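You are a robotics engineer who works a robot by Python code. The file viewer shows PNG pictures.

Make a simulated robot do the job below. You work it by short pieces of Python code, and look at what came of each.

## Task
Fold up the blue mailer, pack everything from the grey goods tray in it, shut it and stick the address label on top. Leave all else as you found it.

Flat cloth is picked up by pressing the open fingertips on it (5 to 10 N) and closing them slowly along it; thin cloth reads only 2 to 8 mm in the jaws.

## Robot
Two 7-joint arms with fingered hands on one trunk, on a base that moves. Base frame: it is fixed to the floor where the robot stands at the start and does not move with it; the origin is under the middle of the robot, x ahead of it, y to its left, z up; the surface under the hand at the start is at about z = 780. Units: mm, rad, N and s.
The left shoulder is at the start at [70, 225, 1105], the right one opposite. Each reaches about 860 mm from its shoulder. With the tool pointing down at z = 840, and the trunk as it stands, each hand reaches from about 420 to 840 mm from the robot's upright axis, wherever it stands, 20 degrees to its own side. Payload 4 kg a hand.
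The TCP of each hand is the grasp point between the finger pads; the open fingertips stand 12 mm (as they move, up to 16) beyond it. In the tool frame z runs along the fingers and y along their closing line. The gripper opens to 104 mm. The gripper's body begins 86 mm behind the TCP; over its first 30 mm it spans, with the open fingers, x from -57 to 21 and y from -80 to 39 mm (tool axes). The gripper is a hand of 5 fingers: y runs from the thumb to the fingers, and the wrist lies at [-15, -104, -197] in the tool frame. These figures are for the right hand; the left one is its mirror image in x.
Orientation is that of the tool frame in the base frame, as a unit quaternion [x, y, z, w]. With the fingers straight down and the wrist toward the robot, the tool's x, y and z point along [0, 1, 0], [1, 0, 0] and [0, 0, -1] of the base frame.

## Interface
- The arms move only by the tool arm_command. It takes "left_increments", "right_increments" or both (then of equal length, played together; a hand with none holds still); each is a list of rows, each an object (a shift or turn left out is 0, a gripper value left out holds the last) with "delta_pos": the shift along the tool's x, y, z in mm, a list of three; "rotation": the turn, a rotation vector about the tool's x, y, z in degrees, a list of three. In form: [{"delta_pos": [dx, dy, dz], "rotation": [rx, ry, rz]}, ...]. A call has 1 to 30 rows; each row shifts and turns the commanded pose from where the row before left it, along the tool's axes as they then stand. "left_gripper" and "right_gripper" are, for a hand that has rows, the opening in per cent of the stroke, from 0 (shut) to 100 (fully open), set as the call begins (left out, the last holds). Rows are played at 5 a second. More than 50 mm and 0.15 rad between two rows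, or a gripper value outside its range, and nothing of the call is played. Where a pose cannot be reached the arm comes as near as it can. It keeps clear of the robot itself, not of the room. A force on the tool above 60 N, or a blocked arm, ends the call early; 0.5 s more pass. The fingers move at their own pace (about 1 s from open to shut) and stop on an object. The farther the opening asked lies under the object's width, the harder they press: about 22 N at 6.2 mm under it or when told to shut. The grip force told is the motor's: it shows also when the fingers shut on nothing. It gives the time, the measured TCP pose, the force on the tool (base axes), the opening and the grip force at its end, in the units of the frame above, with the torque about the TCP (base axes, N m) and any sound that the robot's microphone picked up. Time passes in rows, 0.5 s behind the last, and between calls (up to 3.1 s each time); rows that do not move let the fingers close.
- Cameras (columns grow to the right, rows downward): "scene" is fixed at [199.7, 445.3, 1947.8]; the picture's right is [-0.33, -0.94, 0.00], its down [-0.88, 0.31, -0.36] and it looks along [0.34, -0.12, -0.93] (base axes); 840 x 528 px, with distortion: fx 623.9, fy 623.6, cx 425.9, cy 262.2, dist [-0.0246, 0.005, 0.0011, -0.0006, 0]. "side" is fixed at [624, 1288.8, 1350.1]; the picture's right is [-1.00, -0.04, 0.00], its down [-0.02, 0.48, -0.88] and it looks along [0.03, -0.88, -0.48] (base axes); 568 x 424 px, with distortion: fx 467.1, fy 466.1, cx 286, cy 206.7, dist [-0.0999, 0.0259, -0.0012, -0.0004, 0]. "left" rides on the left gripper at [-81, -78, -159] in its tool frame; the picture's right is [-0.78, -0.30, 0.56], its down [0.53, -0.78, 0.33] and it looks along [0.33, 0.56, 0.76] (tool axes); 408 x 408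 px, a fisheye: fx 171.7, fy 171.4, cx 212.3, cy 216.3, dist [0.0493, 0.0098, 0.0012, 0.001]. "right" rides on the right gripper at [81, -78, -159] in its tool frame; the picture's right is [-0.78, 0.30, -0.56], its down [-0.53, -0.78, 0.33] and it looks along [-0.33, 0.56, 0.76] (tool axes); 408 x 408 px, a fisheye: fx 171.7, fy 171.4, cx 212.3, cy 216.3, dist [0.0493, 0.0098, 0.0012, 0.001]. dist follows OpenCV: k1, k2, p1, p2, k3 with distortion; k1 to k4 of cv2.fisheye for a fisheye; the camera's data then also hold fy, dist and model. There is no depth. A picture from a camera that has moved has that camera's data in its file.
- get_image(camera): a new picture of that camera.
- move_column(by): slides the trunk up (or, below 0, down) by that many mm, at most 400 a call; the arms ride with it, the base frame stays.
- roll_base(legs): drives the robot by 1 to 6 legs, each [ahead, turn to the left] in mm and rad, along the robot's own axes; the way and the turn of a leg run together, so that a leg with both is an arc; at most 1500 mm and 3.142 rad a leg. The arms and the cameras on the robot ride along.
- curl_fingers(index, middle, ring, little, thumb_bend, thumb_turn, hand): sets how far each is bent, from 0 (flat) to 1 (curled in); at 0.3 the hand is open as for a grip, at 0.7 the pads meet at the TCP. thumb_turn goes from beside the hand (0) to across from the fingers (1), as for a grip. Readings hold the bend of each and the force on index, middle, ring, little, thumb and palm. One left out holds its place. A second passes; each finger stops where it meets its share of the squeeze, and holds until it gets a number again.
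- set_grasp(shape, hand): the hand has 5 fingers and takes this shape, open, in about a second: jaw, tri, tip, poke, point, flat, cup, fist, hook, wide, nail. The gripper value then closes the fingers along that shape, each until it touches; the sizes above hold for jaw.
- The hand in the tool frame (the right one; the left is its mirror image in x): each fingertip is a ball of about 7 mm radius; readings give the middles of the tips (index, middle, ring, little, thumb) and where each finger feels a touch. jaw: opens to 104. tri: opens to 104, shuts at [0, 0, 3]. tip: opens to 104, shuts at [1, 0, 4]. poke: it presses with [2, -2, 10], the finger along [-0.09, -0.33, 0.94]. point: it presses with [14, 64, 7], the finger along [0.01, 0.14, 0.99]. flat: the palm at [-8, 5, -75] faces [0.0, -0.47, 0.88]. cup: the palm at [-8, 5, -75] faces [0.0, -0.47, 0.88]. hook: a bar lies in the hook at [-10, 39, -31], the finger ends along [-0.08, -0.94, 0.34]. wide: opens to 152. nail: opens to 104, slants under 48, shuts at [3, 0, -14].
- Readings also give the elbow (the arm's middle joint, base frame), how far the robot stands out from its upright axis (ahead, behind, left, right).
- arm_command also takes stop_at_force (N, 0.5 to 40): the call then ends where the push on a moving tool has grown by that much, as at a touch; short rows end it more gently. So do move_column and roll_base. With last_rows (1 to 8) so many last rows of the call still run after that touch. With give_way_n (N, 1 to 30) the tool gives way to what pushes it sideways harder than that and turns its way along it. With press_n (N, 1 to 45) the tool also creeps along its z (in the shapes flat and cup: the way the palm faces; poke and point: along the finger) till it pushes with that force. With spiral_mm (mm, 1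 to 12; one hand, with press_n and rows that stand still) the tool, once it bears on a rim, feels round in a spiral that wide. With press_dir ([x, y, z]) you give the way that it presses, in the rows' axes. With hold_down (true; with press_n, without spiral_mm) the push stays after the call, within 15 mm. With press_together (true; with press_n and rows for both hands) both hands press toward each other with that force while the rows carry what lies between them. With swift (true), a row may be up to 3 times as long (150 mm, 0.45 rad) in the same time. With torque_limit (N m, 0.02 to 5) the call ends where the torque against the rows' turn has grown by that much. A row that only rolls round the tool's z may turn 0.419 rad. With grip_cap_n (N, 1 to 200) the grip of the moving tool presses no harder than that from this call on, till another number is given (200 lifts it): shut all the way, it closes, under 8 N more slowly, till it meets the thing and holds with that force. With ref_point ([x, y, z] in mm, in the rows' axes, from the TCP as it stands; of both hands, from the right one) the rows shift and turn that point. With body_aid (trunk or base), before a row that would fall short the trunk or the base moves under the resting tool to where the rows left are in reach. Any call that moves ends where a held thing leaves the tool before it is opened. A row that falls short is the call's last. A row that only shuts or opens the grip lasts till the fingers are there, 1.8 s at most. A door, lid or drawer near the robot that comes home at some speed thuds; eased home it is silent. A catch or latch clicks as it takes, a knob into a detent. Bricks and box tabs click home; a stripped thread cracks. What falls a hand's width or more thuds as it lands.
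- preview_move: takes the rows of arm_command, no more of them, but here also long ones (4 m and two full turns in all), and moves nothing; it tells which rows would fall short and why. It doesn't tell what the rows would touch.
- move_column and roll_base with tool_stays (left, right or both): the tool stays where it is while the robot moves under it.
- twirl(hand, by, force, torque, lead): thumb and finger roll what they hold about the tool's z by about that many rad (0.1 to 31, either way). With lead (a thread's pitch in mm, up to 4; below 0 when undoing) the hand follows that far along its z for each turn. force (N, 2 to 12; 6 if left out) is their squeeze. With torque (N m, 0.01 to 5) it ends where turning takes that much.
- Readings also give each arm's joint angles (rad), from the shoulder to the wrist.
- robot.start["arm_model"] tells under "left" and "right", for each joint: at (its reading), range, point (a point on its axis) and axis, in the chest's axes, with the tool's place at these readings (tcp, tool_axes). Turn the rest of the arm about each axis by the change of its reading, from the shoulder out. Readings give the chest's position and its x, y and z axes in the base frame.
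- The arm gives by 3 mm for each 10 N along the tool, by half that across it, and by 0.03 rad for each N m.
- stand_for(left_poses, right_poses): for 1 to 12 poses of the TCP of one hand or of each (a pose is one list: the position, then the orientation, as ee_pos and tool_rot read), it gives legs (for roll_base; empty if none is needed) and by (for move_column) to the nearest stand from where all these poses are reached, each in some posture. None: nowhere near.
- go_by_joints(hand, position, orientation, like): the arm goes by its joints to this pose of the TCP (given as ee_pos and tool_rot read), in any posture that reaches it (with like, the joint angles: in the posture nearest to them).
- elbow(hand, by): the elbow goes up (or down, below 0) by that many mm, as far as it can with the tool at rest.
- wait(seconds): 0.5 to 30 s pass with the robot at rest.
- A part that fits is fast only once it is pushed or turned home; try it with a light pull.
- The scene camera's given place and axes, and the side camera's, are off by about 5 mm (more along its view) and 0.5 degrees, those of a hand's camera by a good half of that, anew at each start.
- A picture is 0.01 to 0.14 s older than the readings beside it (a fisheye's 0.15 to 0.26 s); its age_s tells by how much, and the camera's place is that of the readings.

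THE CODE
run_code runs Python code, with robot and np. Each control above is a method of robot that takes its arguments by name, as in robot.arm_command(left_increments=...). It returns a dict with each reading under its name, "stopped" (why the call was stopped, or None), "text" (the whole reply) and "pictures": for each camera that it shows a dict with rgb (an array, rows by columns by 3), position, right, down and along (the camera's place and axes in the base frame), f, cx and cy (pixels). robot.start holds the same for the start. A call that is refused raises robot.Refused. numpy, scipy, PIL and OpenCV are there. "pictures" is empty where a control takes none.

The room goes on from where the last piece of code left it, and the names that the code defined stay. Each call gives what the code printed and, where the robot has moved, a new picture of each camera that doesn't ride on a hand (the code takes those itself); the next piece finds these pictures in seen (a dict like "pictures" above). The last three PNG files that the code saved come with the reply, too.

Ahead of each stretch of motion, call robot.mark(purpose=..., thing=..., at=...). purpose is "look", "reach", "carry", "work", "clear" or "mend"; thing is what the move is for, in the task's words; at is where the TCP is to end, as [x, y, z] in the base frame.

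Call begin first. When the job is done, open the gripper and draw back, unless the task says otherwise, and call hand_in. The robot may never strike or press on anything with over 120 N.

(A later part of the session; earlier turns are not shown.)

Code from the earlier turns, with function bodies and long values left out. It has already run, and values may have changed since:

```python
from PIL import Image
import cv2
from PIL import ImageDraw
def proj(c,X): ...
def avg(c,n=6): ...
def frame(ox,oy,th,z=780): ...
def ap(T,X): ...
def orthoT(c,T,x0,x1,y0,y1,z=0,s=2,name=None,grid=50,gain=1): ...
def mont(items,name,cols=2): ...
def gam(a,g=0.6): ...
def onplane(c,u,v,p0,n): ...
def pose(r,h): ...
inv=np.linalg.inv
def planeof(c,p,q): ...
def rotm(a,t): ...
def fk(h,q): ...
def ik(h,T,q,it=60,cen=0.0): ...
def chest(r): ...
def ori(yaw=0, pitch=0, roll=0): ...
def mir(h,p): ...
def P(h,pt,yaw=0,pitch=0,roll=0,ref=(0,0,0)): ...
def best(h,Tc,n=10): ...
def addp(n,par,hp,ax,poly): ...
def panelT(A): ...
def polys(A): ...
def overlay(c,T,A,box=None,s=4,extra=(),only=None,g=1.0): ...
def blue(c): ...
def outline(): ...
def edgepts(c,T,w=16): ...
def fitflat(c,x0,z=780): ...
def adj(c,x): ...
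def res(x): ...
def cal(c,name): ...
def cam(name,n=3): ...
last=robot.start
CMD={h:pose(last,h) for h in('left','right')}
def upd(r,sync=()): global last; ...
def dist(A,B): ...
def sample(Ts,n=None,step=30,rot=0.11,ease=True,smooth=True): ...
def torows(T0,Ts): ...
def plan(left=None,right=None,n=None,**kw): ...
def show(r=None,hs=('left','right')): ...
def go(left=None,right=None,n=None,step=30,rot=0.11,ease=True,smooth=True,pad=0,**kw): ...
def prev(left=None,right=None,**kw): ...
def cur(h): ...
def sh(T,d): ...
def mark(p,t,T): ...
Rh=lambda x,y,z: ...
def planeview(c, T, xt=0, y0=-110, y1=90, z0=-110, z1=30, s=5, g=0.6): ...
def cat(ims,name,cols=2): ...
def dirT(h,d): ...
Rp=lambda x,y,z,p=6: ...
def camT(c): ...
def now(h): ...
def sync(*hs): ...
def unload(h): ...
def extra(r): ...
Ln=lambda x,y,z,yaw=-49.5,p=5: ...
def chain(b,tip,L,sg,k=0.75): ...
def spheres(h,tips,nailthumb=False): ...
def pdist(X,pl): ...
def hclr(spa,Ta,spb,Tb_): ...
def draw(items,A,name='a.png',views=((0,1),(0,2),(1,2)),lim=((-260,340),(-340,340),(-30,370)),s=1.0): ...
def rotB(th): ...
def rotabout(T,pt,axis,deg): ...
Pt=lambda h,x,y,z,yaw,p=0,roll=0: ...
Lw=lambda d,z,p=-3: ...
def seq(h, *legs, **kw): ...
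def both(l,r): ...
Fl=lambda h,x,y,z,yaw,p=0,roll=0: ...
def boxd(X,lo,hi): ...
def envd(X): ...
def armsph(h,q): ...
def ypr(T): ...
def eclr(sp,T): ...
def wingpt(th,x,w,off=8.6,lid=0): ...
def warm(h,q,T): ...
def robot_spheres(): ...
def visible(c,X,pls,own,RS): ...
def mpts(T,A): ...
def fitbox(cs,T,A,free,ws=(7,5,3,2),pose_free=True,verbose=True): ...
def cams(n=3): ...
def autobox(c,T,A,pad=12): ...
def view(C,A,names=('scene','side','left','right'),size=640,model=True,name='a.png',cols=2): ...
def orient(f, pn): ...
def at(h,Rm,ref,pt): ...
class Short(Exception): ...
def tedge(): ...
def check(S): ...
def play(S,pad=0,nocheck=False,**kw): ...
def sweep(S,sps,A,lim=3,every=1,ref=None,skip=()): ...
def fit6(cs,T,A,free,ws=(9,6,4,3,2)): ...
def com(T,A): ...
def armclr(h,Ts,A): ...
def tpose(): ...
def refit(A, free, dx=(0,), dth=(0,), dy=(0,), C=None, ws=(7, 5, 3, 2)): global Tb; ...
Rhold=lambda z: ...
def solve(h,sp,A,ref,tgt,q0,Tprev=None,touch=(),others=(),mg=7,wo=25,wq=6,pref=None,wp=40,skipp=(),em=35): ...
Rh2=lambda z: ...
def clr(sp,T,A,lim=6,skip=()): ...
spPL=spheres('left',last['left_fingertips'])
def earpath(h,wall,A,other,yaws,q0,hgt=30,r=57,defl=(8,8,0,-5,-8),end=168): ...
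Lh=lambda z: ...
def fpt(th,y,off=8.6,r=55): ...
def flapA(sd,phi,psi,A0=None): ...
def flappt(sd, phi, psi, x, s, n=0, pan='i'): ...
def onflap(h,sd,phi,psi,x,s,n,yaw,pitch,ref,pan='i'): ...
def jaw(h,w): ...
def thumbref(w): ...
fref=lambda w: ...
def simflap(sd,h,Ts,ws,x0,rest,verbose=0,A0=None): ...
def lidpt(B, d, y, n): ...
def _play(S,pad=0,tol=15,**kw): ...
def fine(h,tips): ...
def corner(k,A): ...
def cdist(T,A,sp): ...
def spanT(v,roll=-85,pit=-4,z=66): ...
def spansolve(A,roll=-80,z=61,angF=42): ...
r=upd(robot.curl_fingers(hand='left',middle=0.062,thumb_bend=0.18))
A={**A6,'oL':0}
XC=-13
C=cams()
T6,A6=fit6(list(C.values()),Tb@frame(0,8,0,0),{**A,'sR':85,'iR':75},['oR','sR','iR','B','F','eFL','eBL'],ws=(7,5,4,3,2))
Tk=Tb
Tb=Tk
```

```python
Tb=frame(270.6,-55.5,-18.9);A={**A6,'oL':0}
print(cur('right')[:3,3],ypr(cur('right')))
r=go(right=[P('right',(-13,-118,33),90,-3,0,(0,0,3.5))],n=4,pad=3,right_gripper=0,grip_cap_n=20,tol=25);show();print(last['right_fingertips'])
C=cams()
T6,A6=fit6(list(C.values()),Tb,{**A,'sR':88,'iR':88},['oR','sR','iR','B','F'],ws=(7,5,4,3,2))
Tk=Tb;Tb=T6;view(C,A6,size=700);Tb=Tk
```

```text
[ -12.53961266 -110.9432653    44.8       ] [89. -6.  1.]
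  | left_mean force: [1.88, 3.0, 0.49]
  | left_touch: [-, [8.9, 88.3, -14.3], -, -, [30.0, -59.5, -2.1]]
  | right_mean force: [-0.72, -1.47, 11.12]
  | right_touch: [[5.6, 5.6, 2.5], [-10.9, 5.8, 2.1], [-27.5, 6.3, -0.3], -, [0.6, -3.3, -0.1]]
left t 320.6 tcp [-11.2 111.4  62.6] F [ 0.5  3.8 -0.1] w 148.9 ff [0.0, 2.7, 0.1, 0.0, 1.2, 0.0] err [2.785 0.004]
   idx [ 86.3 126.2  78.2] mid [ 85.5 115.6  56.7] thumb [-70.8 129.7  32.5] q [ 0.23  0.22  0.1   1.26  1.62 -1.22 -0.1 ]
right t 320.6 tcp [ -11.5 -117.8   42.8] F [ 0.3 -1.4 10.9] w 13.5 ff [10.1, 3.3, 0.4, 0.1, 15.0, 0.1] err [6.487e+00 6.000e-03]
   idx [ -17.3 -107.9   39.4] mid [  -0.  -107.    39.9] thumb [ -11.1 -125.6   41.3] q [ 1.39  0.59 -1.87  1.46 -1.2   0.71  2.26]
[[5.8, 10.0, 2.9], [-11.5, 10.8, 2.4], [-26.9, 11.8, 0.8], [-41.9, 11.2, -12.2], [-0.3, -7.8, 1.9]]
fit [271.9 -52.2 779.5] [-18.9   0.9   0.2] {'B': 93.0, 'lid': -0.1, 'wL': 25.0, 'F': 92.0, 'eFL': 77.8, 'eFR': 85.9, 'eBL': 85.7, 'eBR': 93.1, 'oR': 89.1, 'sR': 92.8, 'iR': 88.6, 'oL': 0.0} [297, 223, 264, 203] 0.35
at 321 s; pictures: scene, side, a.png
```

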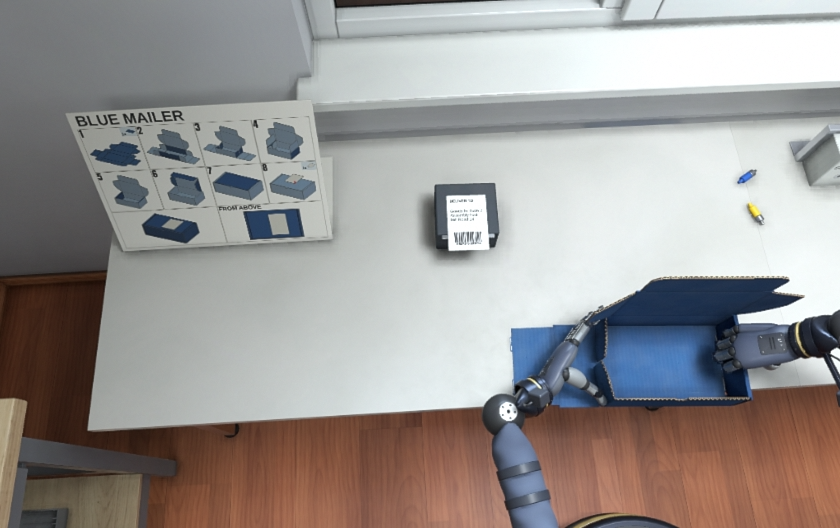

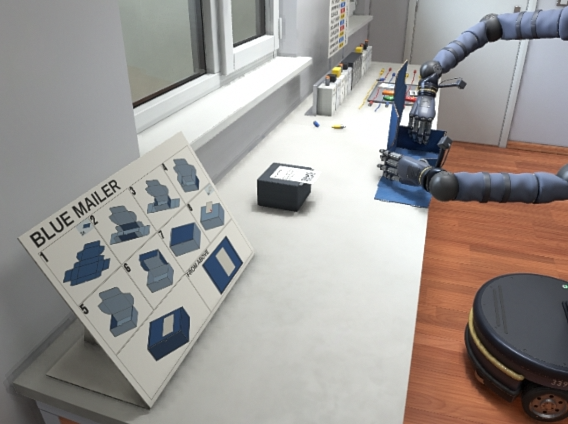

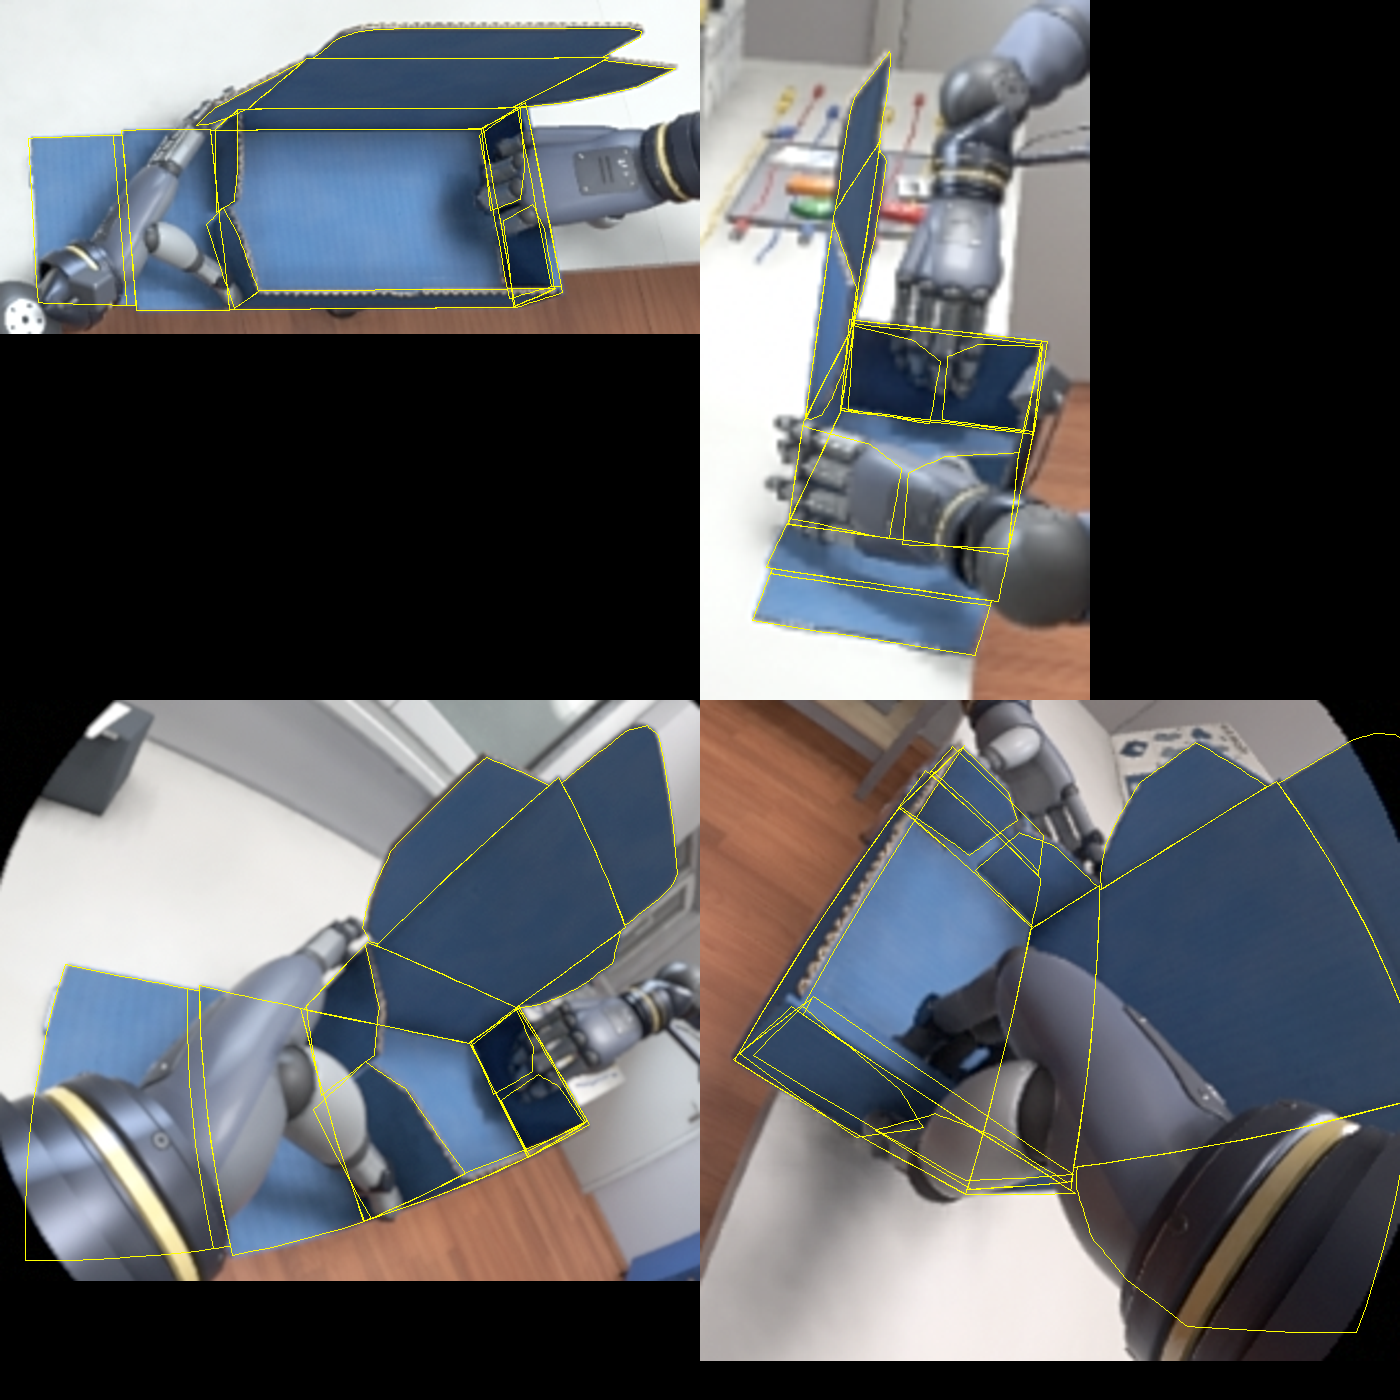

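```python
print(last['text'][-1200:]);print([k for k in last if k not in robot.start])
C=cams(10)
ims=[]
for k,s,rr in(('left',11,38),('scene',10,42),('side',14,30)):
    c=C[k];p0=proj(c,ap(T6,[[0,-112,20]]))[0];bx=(int(p0[0]-rr),int(p0[1]-rr),int(p0[0]+rr),int(p0[1]+rr));ims.append(overlay(c,Tb,None,bx,s,g=.4))
c=C['right'];p0=proj(c,ap(T6,[[-50,-118,50]]))[0];ims.append(overlay(c,Tb,None,(int(p0[0]-42),int(p0[1]-42),int(p0[0]+42),int(p0[1]+42)),10,g=.4))
cat(ims,'a.png',2)
```

```text
35.8], [32.4, -60.7, -8.1]]
left_touch: [-, [8.9, 88.3, -14.3], -, -, [30.0, -59.5, -2.1]]
left_joint angles: [0.234, 0.225, 0.101, 1.264, 1.623, -1.22, -0.099]
left_elbow: [-31.2, 300.9, 896.9]
right_ee_pos: [221.6, -163.2, 822.8]
right_tool_rot: [0.162, 0.986, -0.025, -0.002]
right_ft_force: [-0.2, -1.4, 10.9]
right_mean force: [-0.72, -1.47, 11.12]
right_wrist_torque: [0.04, 0.02, -0.03]
right_width: 13.5
right_finger_force: 20.1
right_shape: jaw
right_bend: [0.69, 0.68, 0.67, 0.69, 0.66, 1.0]
right_finger forces: [10.1, 3.3, 0.4, 0.1, 15.0, 0.1]
right_fingertips: [[5.8, 10.0, 2.9], [-11.5, 10.8, 2.4], [-26.9, 11.8, 0.8], [-41.9, 11.2, -12.2], [-0.3, -7.8, 1.9]]
right_touch: [[5.6, 5.6, 2.5], [-10.9, 5.8, 2.1], [-27.5, 6.3, -0.3], -, [0.6, -3.3, -0.1]]
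right_joint angles: [1.393, 0.586, -1.866, 1.464, -1.199, 0.709, 2.258]
right_elbow: [-31.2, -412.5, 1149.5]
right joints allow a turn about the tool's z of: [0.175, -5.585]
trunk travel left (down, up): [-700.0, 240.0]
robot x, y, heading: [-265.7, 55.7, -0.262]
stands out: [653.0, 270.0, 410.0, 468.0]
chest position: [-267.1, 54.6, 1204.3]
chest axes: [[0.9655, -0.2603, 0.0009], [0.2603, 0.9655, -0.0005], [-0.0007, 0.0007, 1.0]]
['left_mean force', 'left_touch', 'right_mean force', 'right_touch', "right joints allow a turn about the tool's z of"]
at 321 s; pictures: a.png
```

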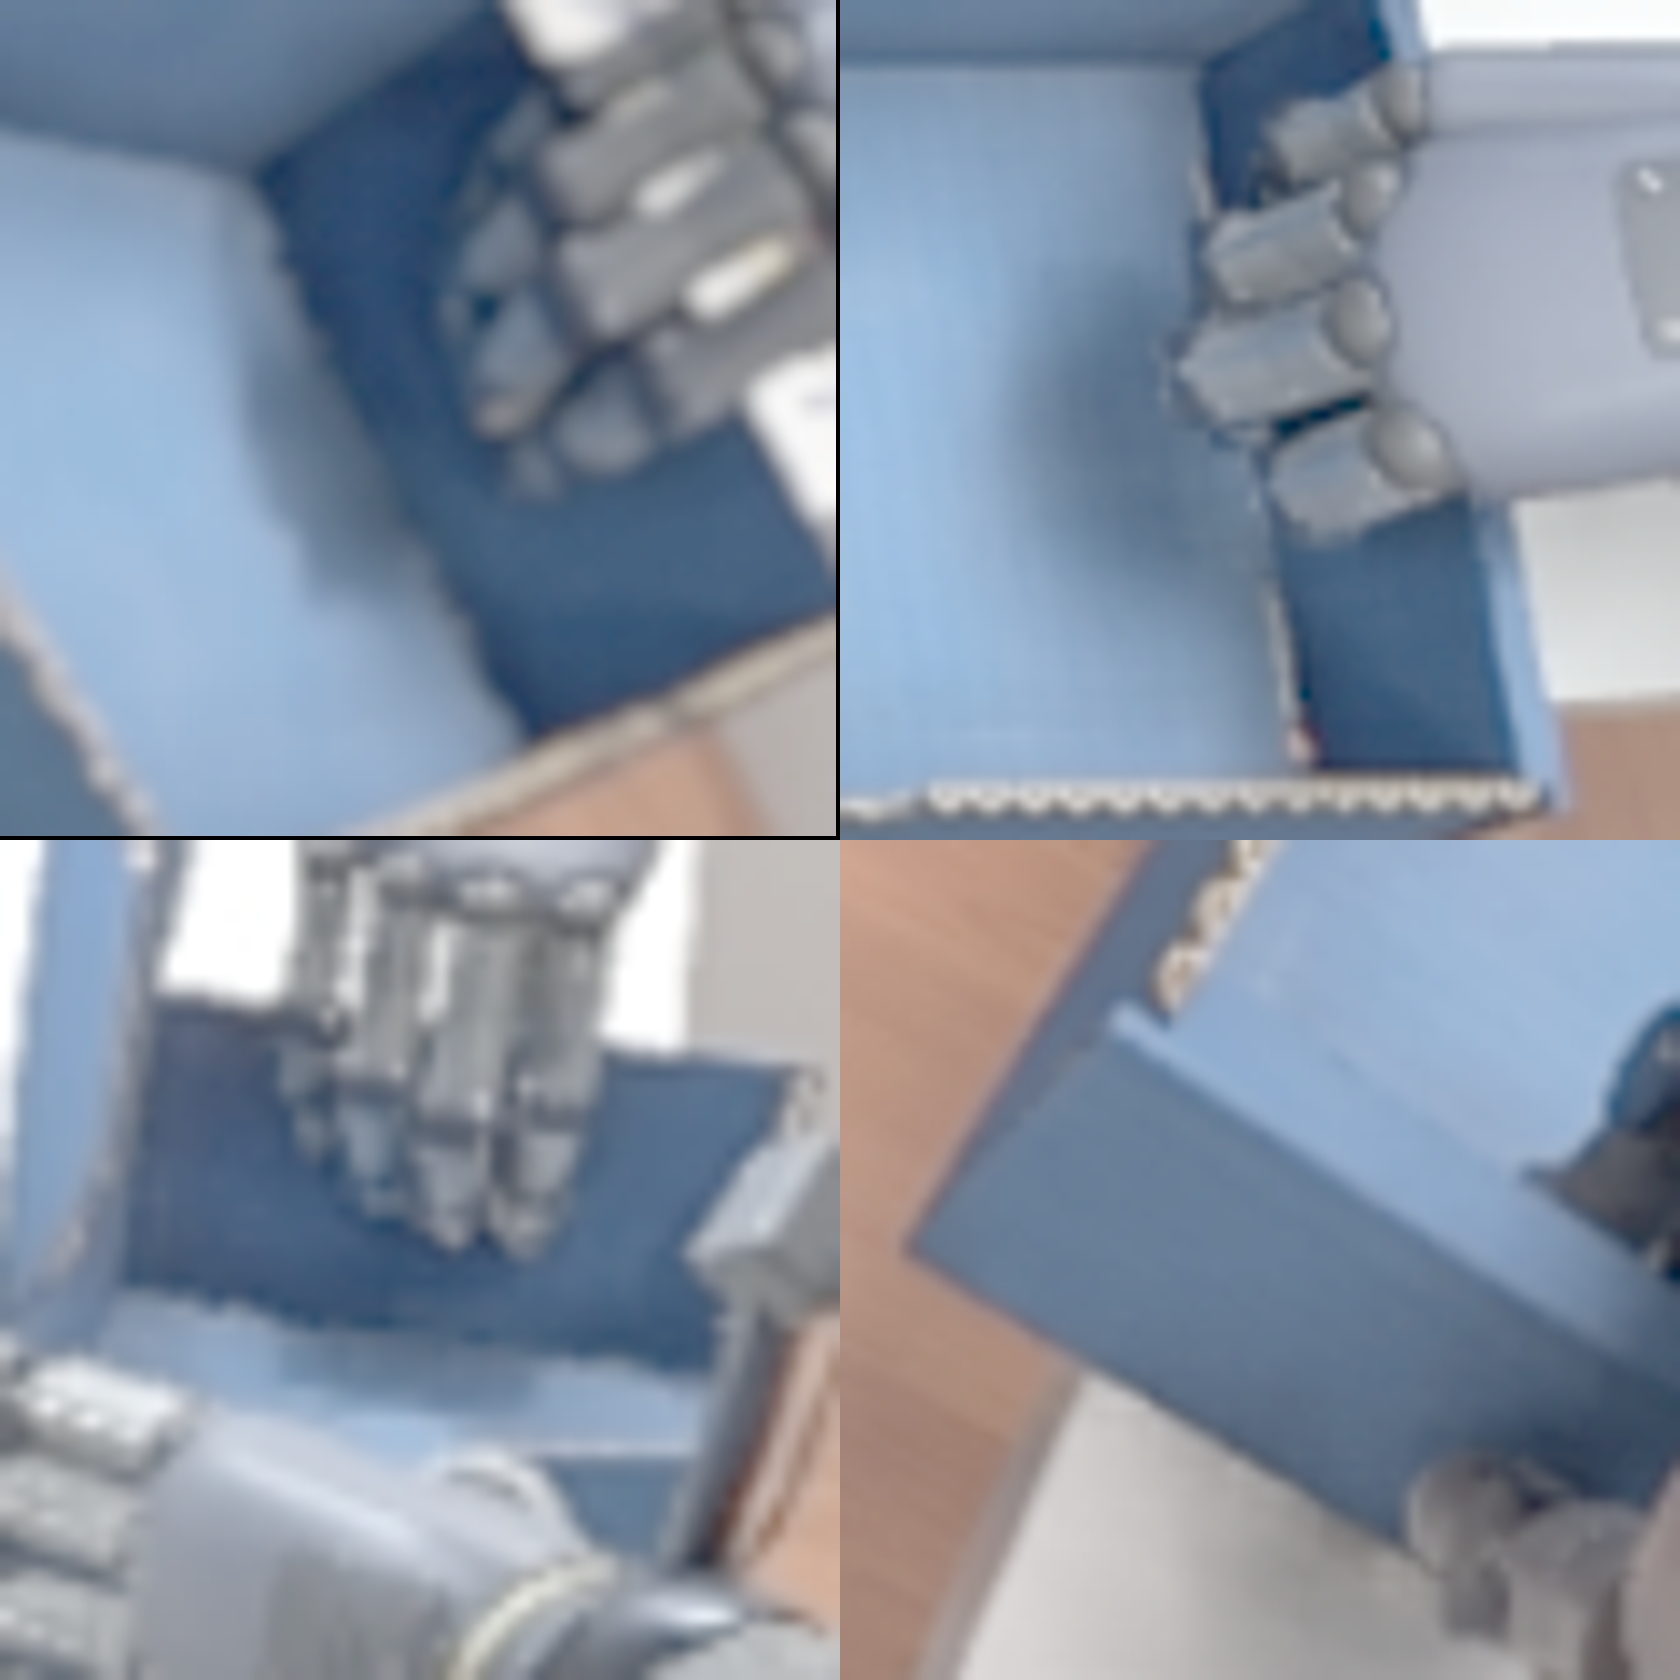

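```python
r=go(right=[sh(cur('right'),(0,0,-9))],n=3,pad=3,tol=25);show(hs=('right',));print(last['right_fingertips']);print([k for k in last if k not in robot.start])
```

```text
| left_mean force: [3.03, 3.25, 0.23]
  | left_touch: [-, [8.5, 88.9, -14.2], -, -, [30.8, -58.6, -1.4]]
  | right_mean force: [-3.77, -3.21, 24.15]
  | right_touch: [[6.2, 5.3, 1.6], [-10.1, 4.7, 1.6], [-26.1, 5.0, -1.5], -, [-0.3, -3.7, 0.7]]
right t 322.2 tcp [ -11.9 -116.9   40. ] F [-1.2 -3.8 22.6] w 13.7 ff [10.8, 3.9, 1.1, 0.0, 20.0, 0.0] err [1.2591e+01 1.2000e-02]
   idx [ -18.  -106.6   37.3] mid [  -1.7 -106.9   37.1] thumb [ -12.3 -126.2   40. ] q [ 1.38  0.58 -1.86  1.46 -1.2   0.7   2.25]
[[6.1, 10.4, 2.2], [-10.2, 10.0, 2.5], [-27.3, 11.2, -0.6], [-41.9, 11.2, -12.2], [0.4, -9.3, 0.4]]
['left_mean force', 'left_touch', 'right_mean force', 'right_touch', "right joints allow a turn about the tool's z of"]
at 322 s; pictures: scene, side
```

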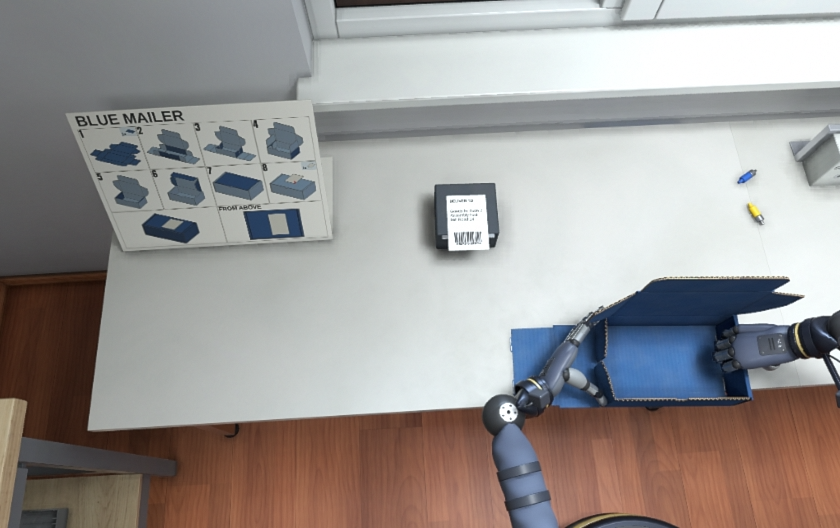

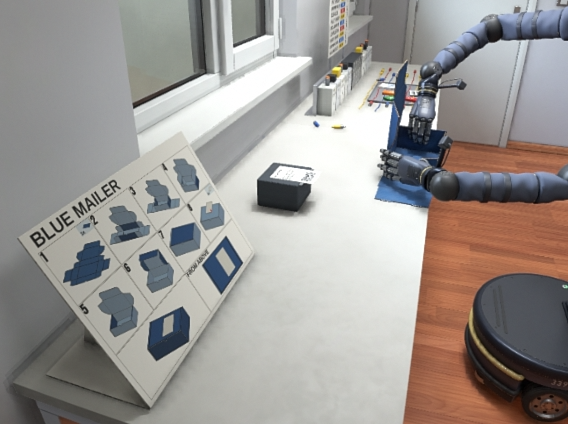

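```python
C=cams(16)
T6,A6=fit6(list(C.values()),T6,A6,['oR','sR','iR','B','F'],ws=(3,2))
def oview(c,T,z,x0,x1,y0,y1,s=8,g=.45,grid=10):
    xs=x1-(np.arange(int((x1-x0)*s))+.5)/s;ys=y1-(np.arange(int((y1-y0)*s))+.5)/s
    X,Y=np.meshgrid(xs,ys,indexing='ij');uv=proj(c,ap(T,np.stack([X,Y,np.full_like(X,z)],-1))).astype(np.float32)
    I=Image.fromarray(gam(cv2.remap(np.asarray(c['rgb']).astype(np.uint8),uv[...,0],uv[...,1],cv2.INTER_CUBIC),g));D=ImageDraw.Draw(I)
    for y in range(int(np.ceil(y0/grid)*grid),int(y1)+1,grid):
        D.text(((y1-y)*s-8,0),str(y),fill='red')
        for x in range(int(np.ceil(x0/grid)*grid),int(x1)+1,grid):
            u=(y1-y)*s;v=(x1-x)*s;D.line([u-2,v,u+2,v],fill='red');D.line([u,v-2,u,v+2],fill='red');D.text((0,v),str(x),fill='red')
    return I
cat([oview(C['scene'],T6,2.7,-80,80,-140,-90,6),oview(C['left'],T6,2.7,-80,80,-140,-90,6),oview(C['right'],T6,2.7,-80,80,90,140,6),oview(C['scene'],T6,2.7,-80,80,90,140,6)],'a.png',4)
```

```text
fit [271.9 -51.7 779.8] [-18.7   0.8   0.4] {'B': 93.0, 'lid': -0.1, 'wL': 25.0, 'F': 92.1, 'eFL': 77.8, 'eFR': 85.9, 'eBL': 85.7, 'eBR': 93.1, 'oR': 88.9, 'sR': 94.0, 'iR': 87.7, 'oL': 0.0} [291, 219, 236, 206] 0.33
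at 322 s; pictures: a.png
```

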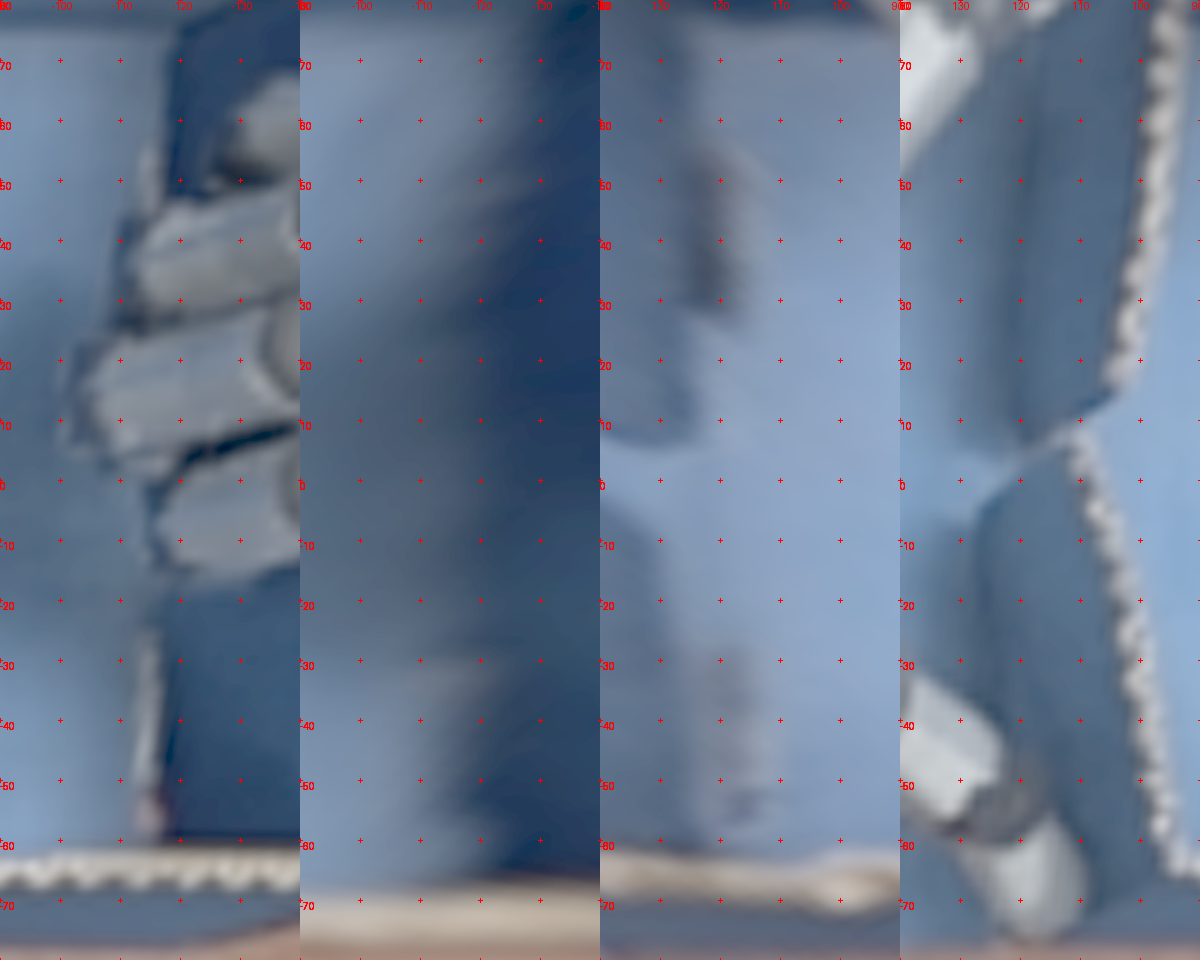

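```python
r=go(right=[sh(cur('right'),(0,0,-3))],n=3,pad=4,tol=25,right_gripper=0,grip_cap_n=6);show(hs=('right',));print(last['right_fingertips']);print([k for k in last if k not in robot.start])
```

```text
| left_mean force: [1.33, 2.14, -0.3]
  | left_touch: [-, [6.1, 87.1, -14.3], -, -, [30.7, -57.9, -1.2]]
  | right_mean force: [-0.3, -0.25, 5.73]
  | right_touch: [[5.9, 5.3, 2.7], [-11.4, 5.8, 3.8], [-26.8, 4.2, -0.8], [-42.0, 4.5, -12.0], [0.2, -4.2, 1.1]]
right t 323.7 tcp [ -12.  -116.9   27.3] F [-0.6 -0.5  5.3] w 12.3 ff [2.6, 0.5, 0.6, 0.5, 4.3, 0.0] err [3.125e+00 2.000e-03]
   idx [ -17.8 -106.4   24.1] mid [  -1.8 -104.1   23. ] thumb [ -12.1 -127.3   26.1] q [ 1.36  0.57 -1.87  1.44 -1.2   0.7   2.23]
[[5.8, 10.6, 2.6], [-10.2, 13.0, 3.6], [-27.3, 10.7, -0.1], [-41.8, 10.9, -12.4], [0.1, -10.3, 1.7]]
['left_mean force', 'left_touch', 'right_mean force', 'right_touch', "right joints allow a turn about the tool's z of"]
at 324 s; pictures: scene, side
```

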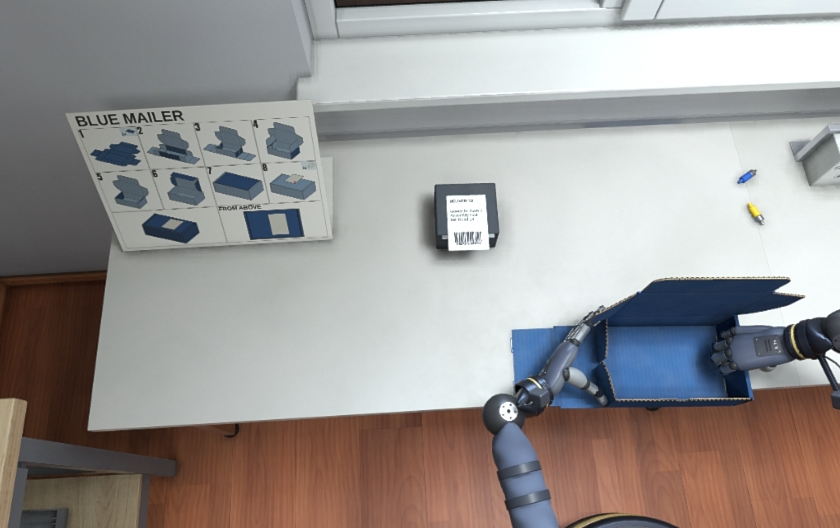

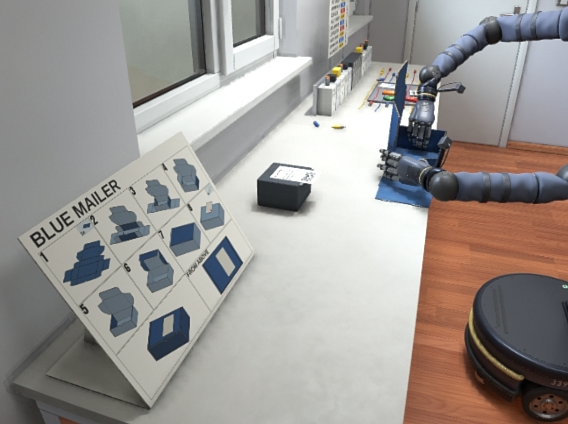

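```python
C=cams(16)
T6,A6=fit6(list(C.values()),T6,A6,['oR','sR','iR','B','F'],ws=(3,2))
c=C['right'];p0=proj(c,ap(T6,[[-62,-116,80]]))[0];bx=(int(p0[0]-30),int(p0[1]-30),int(p0[0]+30),int(p0[1]+30))
Ak={**A6,'sR':90,'iR':90}
a=overlay(c,T6,None,bx,14,g=.8);b=overlay(c,T6,Ak,bx,14,g=.8,only=['oR','sR','F'])
im=np.asarray(a).astype(float).mean(2);lo_,hi_=np.percentile(im,[35,99]);a2=Image.fromarray(np.clip((im-lo_)/(hi_-lo_)*255,0,255).astype(np.uint8)).convert('RGB')
d=oview(C['scene'],T6,2.7,-80,80,-170,-90,5.2)
cat([a,b,a2,d],'a.png',2)
print(ap(inv(T6),c['position']))
```

```text
fit [270.6 -53.2 780.2] [-18.5   0.7   0.3] {'B': 92.8, 'lid': -0.1, 'wL': 25.0, 'F': 92.2, 'eFL': 77.8, 'eFR': 85.9, 'eBL': 85.7, 'eBR': 93.1, 'oR': 89.1, 'sR': 92.9, 'iR': 87.8, 'oL': 0.0} [287, 205, 290, 206] 0.35
[ -96.84577201 -189.19680659  189.92136967]
at 324 s; pictures: a.png
```

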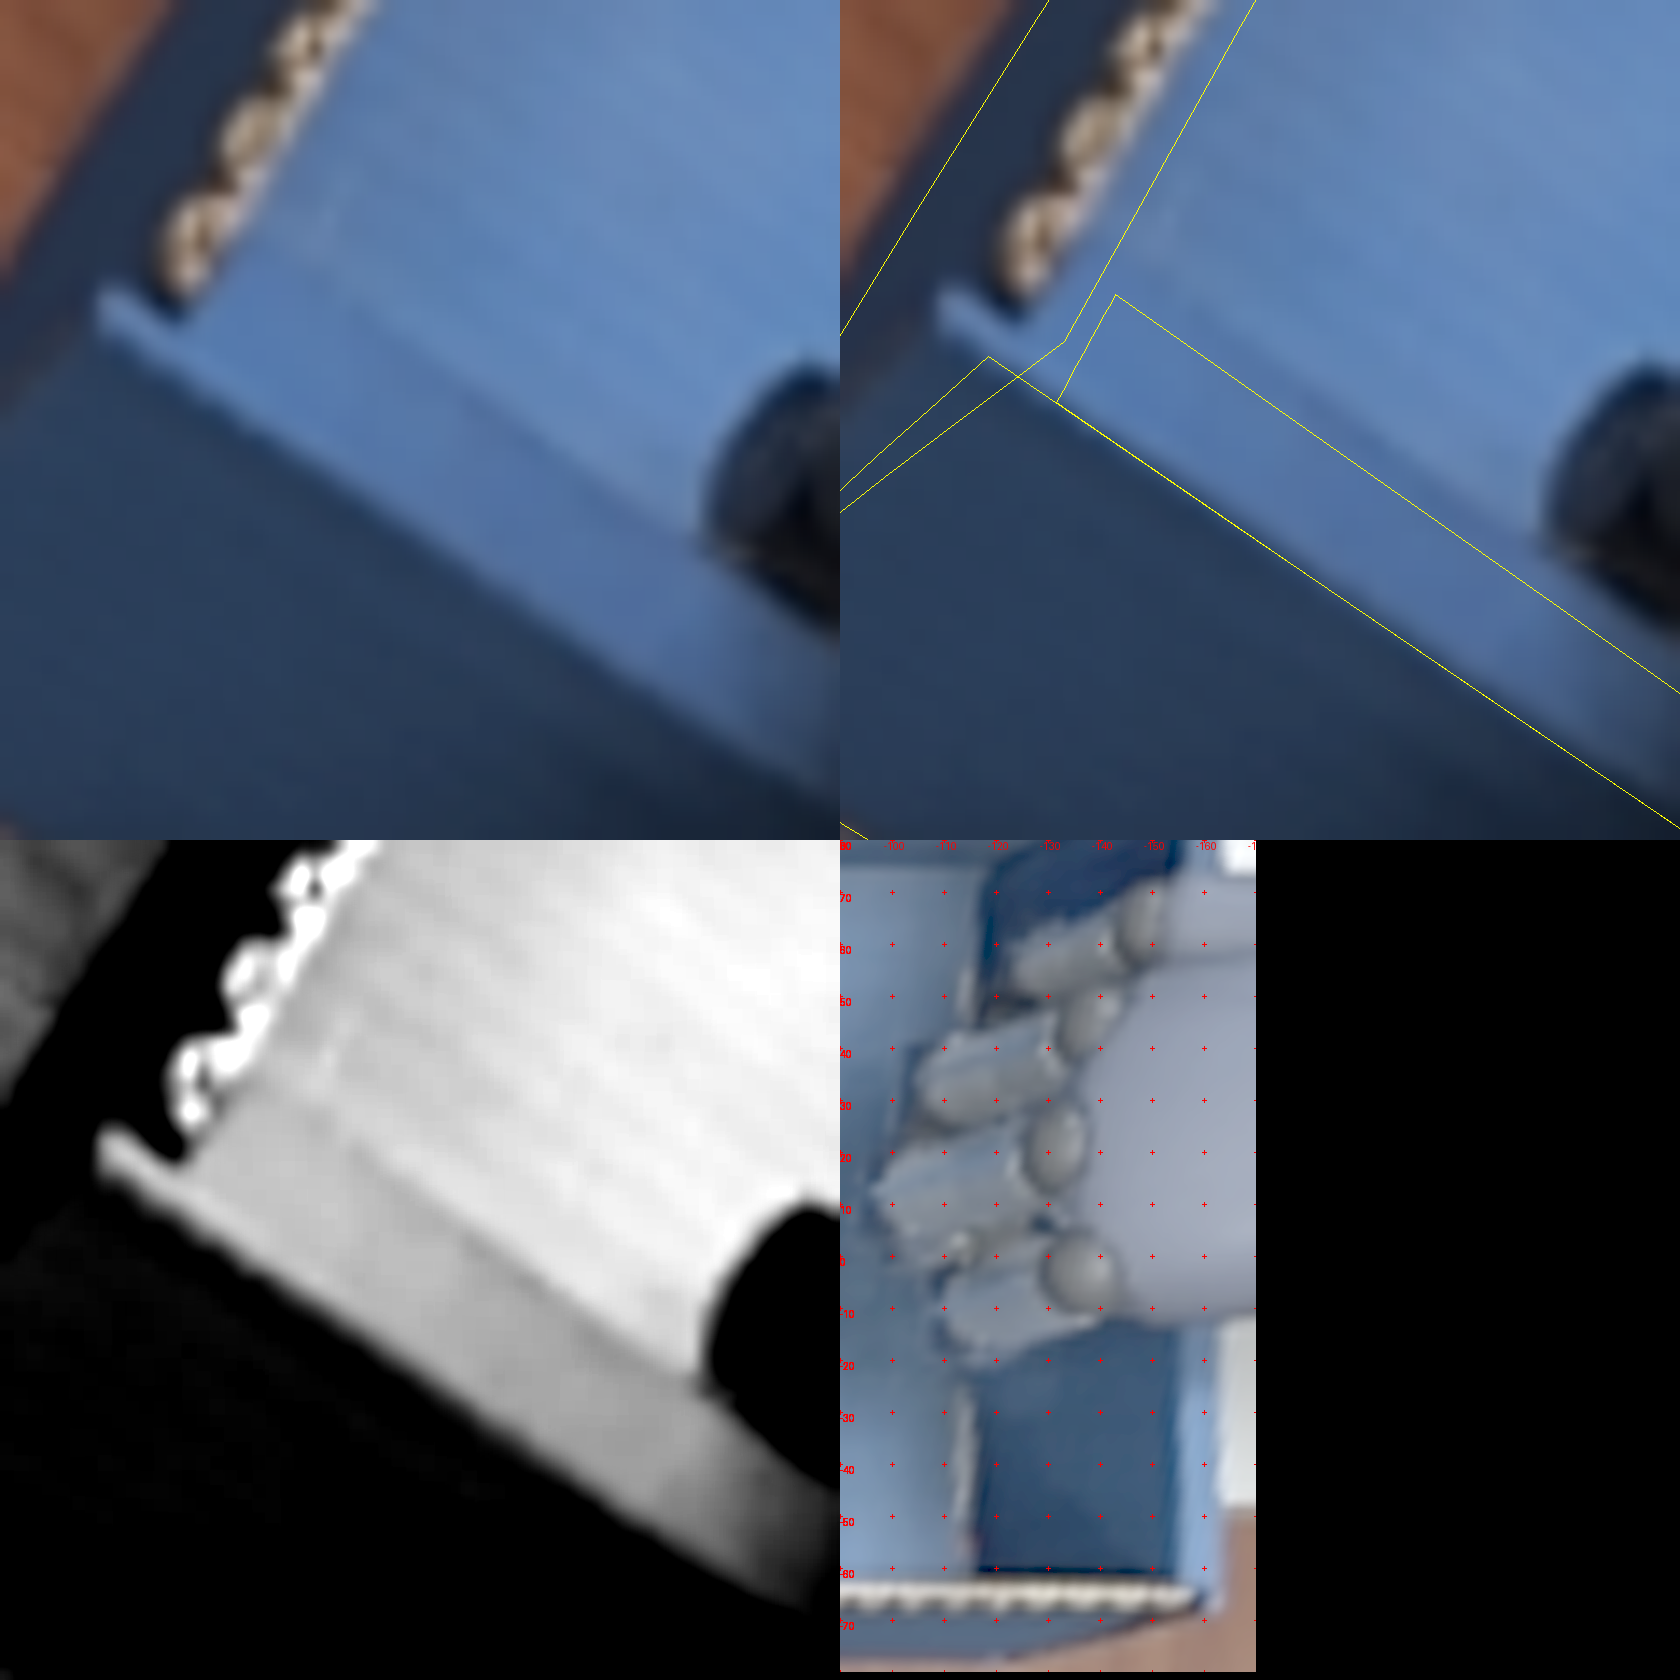

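```python
Tb=frame(270.8,-53.2,-18.5);A={**A6,'B':92.3,'F':92.5,'sR':88,'iR':93}
spL=spheres('left',last['left_fingertips']);spR=spheres('right',last['right_fingertips']);TR=inv(Tb)@pose(last,'right')
print(cur('left')[:3,3],ypr(cur('left')),TR[:3,3])
T0=cur('left')
La=[sh(T0,(0,35,4)),P('left',(-32,190,100),-6,0,-66),P('left',(-62,175,165),-14,2,-38)]
S=plan(left=La);print(len(S['left']));sweep(S,{'left':spL},A,6)
for nm,sp in(('jaw',jaw('left',60)),('pt',spPL)):print(nm,clr(sp,La[-1],A,25))
for yw in(-25,-40,-55):
    Tt=Pt('left',-57,-116,88,yw,4)
    print(yw,clr(spPL,Tt,A,15),hclr(spPL,Tt,spR,TR),check(plan(left=La+[Pt('left',-50,0,160,yw,4),Tt])))
```

```text
[ -9.81904548 106.92317195  61.01679478] [ -4.  -1. -79.] [ -12.26098102 -119.04212844   27.3       ]
10
0 ('left', [-8.0, 119.0, 62.0], {'mid3/B': 3.7, 'mid3/eBL': 3.7, 'lit3/oL': 5.7}, (9, 'lit3'))
6 ('left', [-48.0, 183.0, 142.0], {'idx3/wL': -0.8, 'mid3/wL': -0.0}, (119, 'th3'))
7 ('left', [-54.0, 180.0, 153.0], {'idx3/wL': -6.6, 'mid3/wL': -6.0}, (133, 'th3'))
8 ('left', [-59.0, 177.0, 160.0], {'idx3/wL': 0.1, 'mid3/wL': -2.0}, (142, 'th3'))
9 ('left', [-62.0, 175.0, 165.0], {'idx3/wL': 5.1, 'mid3/wL': 2.3}, (149, 'th3'))
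jaw {}
pt {}
-25 {'idx3/F': 10.1, 'idx3/eFR': 5.3, 'idx3/oR': 1.6, 'idx3/sR': 0.2, 'idx3/iR': 0.7} (24, 'idx2', 'palm') (True, 'every row is in reach')
-40 {'idx3/F': 9.7, 'idx3/eFR': 5.3, 'idx3/oR': 1.8, 'idx3/sR': 0.2, 'idx3/iR': 0.6} (23, 'idx2', 'palm') (True, 'every row is in reach')
-55 {'idx3/F': 9.5, 'idx3/eFR': 5.4, 'idx3/oR': 2.1, 'idx3/sR': 0.2, 'idx3/iR': 0.4} (20, 'mid1', 'palm') (True, 'every row is in reach')
at 324 s; pictures: scene, side
```

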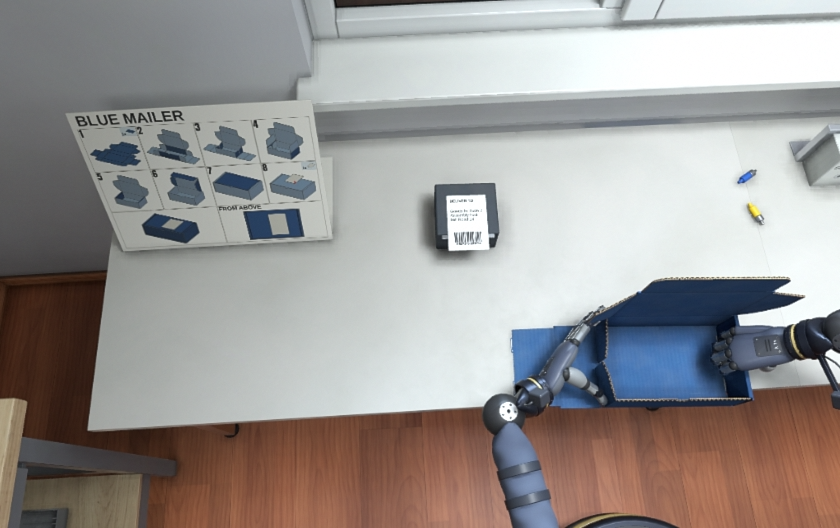

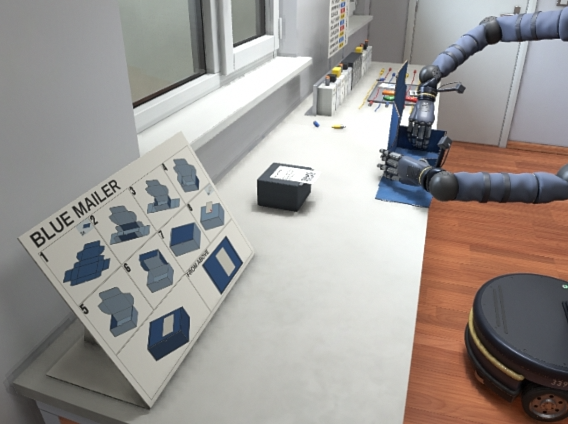

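```python
La=[sh(T0,(-3,35,4)),P('left',(-52,182,92),-6,0,-66),P('left',(-88,160,150),-16,2,-38)]
S=plan(left=La);sweep(S,{'left':spL},A,6)
mark('mend','right inner wall of the mailer',Pt('left',-57,-116,88,-30,4))
S={'left':[CMD['left']]*2+S['left'],'right':[CMD['right']]*(len(S['left'])+2)}
try: r=play(S,right_gripper=0,grip_cap_n=14)
except Short as e: print('short',e)
show()
```

```text
0 ('left', [-9.0, 119.0, 62.0], {'mid3/B': 3.0, 'mid3/eBL': 3.0, 'lit3/oL': 5.8}, (9, 'lit3'))
  | left_touch: [-, [6.8, 84.6, -14.1], -, -, -]
  | right_touch: [[5.3, 4.9, 2.4], [-10.8, 6.0, 3.2], [-27.7, 6.2, 0.3], [-41.7, 5.1, -11.7], [-0.3, -4.5, 1.3]]
STOPPED: stopped in row 3 (left hand): the held thing left the tool; the commanded pose is now the measured one
left t 324.7 tcp [ -9.5 108.   62.1] F [0.9 1.2 0. ] w 151.2 ff [0.0, 1.1, 0.0, 0.0, 0.1, 0.1] err [0. 0.]
   idx [ 88.  122.4  77.8] mid [ 84.8 109.2  56.8] thumb [-71.4 127.9  30.5] q [ 0.23  0.22  0.1   1.27  1.62 -1.22 -0.1 ]
right t 324.7 tcp [ -12.5 -119.5   27.5] F [-0.3 -1.7  1.4] w 11.3 ff [5.7, 2.1, 1.5, 0.7, 10.5, 0.0] err [0. 0.]
   idx [ -18.7 -109.1   23.6] mid [  -1.5 -108.5   24.5] thumb [ -12.2 -128.2   26.3] q [ 1.37  0.57 -1.87  1.44 -1.2   0.7   2.24]
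short stopped in row 3 (left hand): the held thing left the tool; the commanded pose is now the measured one
STOPPED: stopped in row 3 (left hand): the held thing left the tool; the commanded pose is now the measured one
left t 324.7 tcp [ -9.5 108.   62.1] F [0.9 1.2 0. ] w 151.2 ff [0.0, 1.1, 0.0, 0.0, 0.1, 0.1] err [0. 0.]
   idx [ 88.  122.4  77.8] mid [ 84.8 109.2  56.8] thumb [-71.4 127.9  30.5] q [ 0.23  0.22  0.1   1.27  1.62 -1.22 -0.1 ]
right t 324.7 tcp [ -12.5 -119.5   27.5] F [-0.3 -1.7  1.4] w 11.3 ff [5.7, 2.1, 1.5, 0.7, 10.5, 0.0] err [0. 0.]
   idx [ -18.7 -109.1   23.6] mid [  -1.5 -108.5   24.5] thumb [ -12.2 -128.2   26.3] q [ 1.37  0.57 -1.87  1.44 -1.2   0.7   2.24]
at 325 s; pictures: scene, side
```

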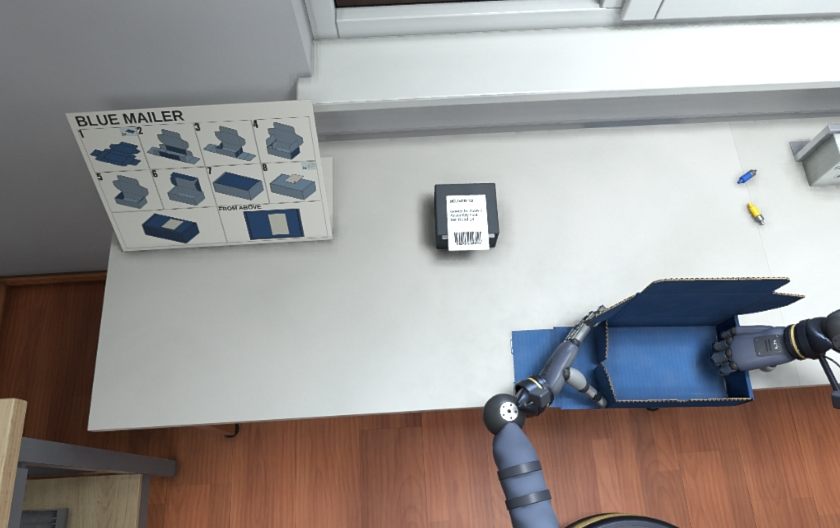

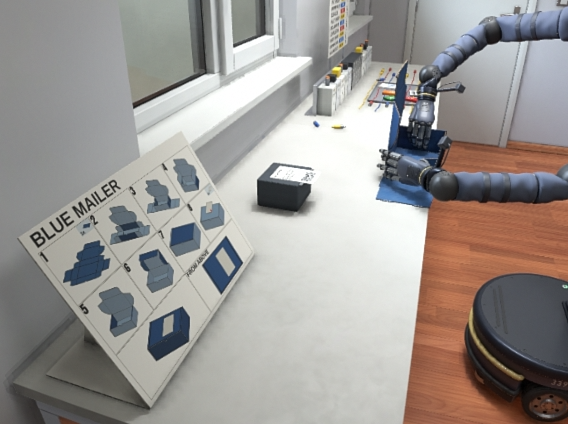

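```python
T0=cur('left')
La=[sh(T0,(1,32,3)),P('left',(-52,182,92),-6,0,-66),P('left',(-88,160,150),-16,2,-38)]
r=go(left=La)
r=upd(robot.set_grasp(shape='point',hand='left'));extra(r);show();print(last['left_fingertips'])
C=cams()
T6,A6=fit6(list(C.values()),Tb,A,['oR','B','F','eFL','eBL','wL'],ws=(7,5,3,2))
Tk=Tb;Tb=T6;view(C,A6,size=700);Tb=Tk
```

```text
| right_touch: [[5.8, 5.9, 2.9], [-9.9, 5.6, 2.9], [-26.7, 5.2, -0.1], [-42.3, 5.0, -11.6], [0.6, -3.4, 1.1]]
  | right_touch: [[6.6, 6.0, 2.8], [-9.6, 5.4, 2.9], [-26.5, 6.3, 0.0], [-41.9, 4.9, -11.9], [0.4, -3.4, 1.4]]
left t 327.9 tcp [-87.6 160.2 150.1] F [0.3 0.9 0.2] w 96.1 ff [0.0, 0.0, 0.0, 0.0, 0.1, 0.0] err [0.496 0.003]
   idx [-31.6 134.7 159.6] mid [-85.9 202.8 187. ] thumb [-54.5 153.9 182.7] q [ 0.16  0.6   0.03  1.97  1.28 -1.36  0.22]
right t 327.9 tcp [ -12.5 -119.1   27.5] F [-0.2 -0.1  2.2] w 10.7 ff [6.6, 2.1, 1.3, 0.7, 10.9, 0.0] err [0.316 0.004]
   idx [ -18.2 -108.4   23.1] mid [  -1.8 -108.8   24. ] thumb [ -12.2 -127.9   26.3] q [ 1.36  0.57 -1.87  1.44 -1.2   0.7   2.24]
[[-12.9, 60.9, 0.2], [9.8, -8.3, -54.9], [24.5, -10.0, -61.1], [37.4, -9.6, -64.5], [-17.6, 34.4, -26.4]]
fit [270.3 -52.9 779.4] [-18.6   1.4   0.3] {'B': 93.5, 'lid': -0.1, 'wL': 25.2, 'F': 91.3, 'eFL': 76.8, 'eFR': 85.9, 'eBL': 86.5, 'eBR': 93.1, 'oR': 89.4, 'sR': 88.0, 'iR': 93.0, 'oL': 0.0} [281, 325, 240, 206] 0.37
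at 328 s; pictures: scene, side, a.png
```

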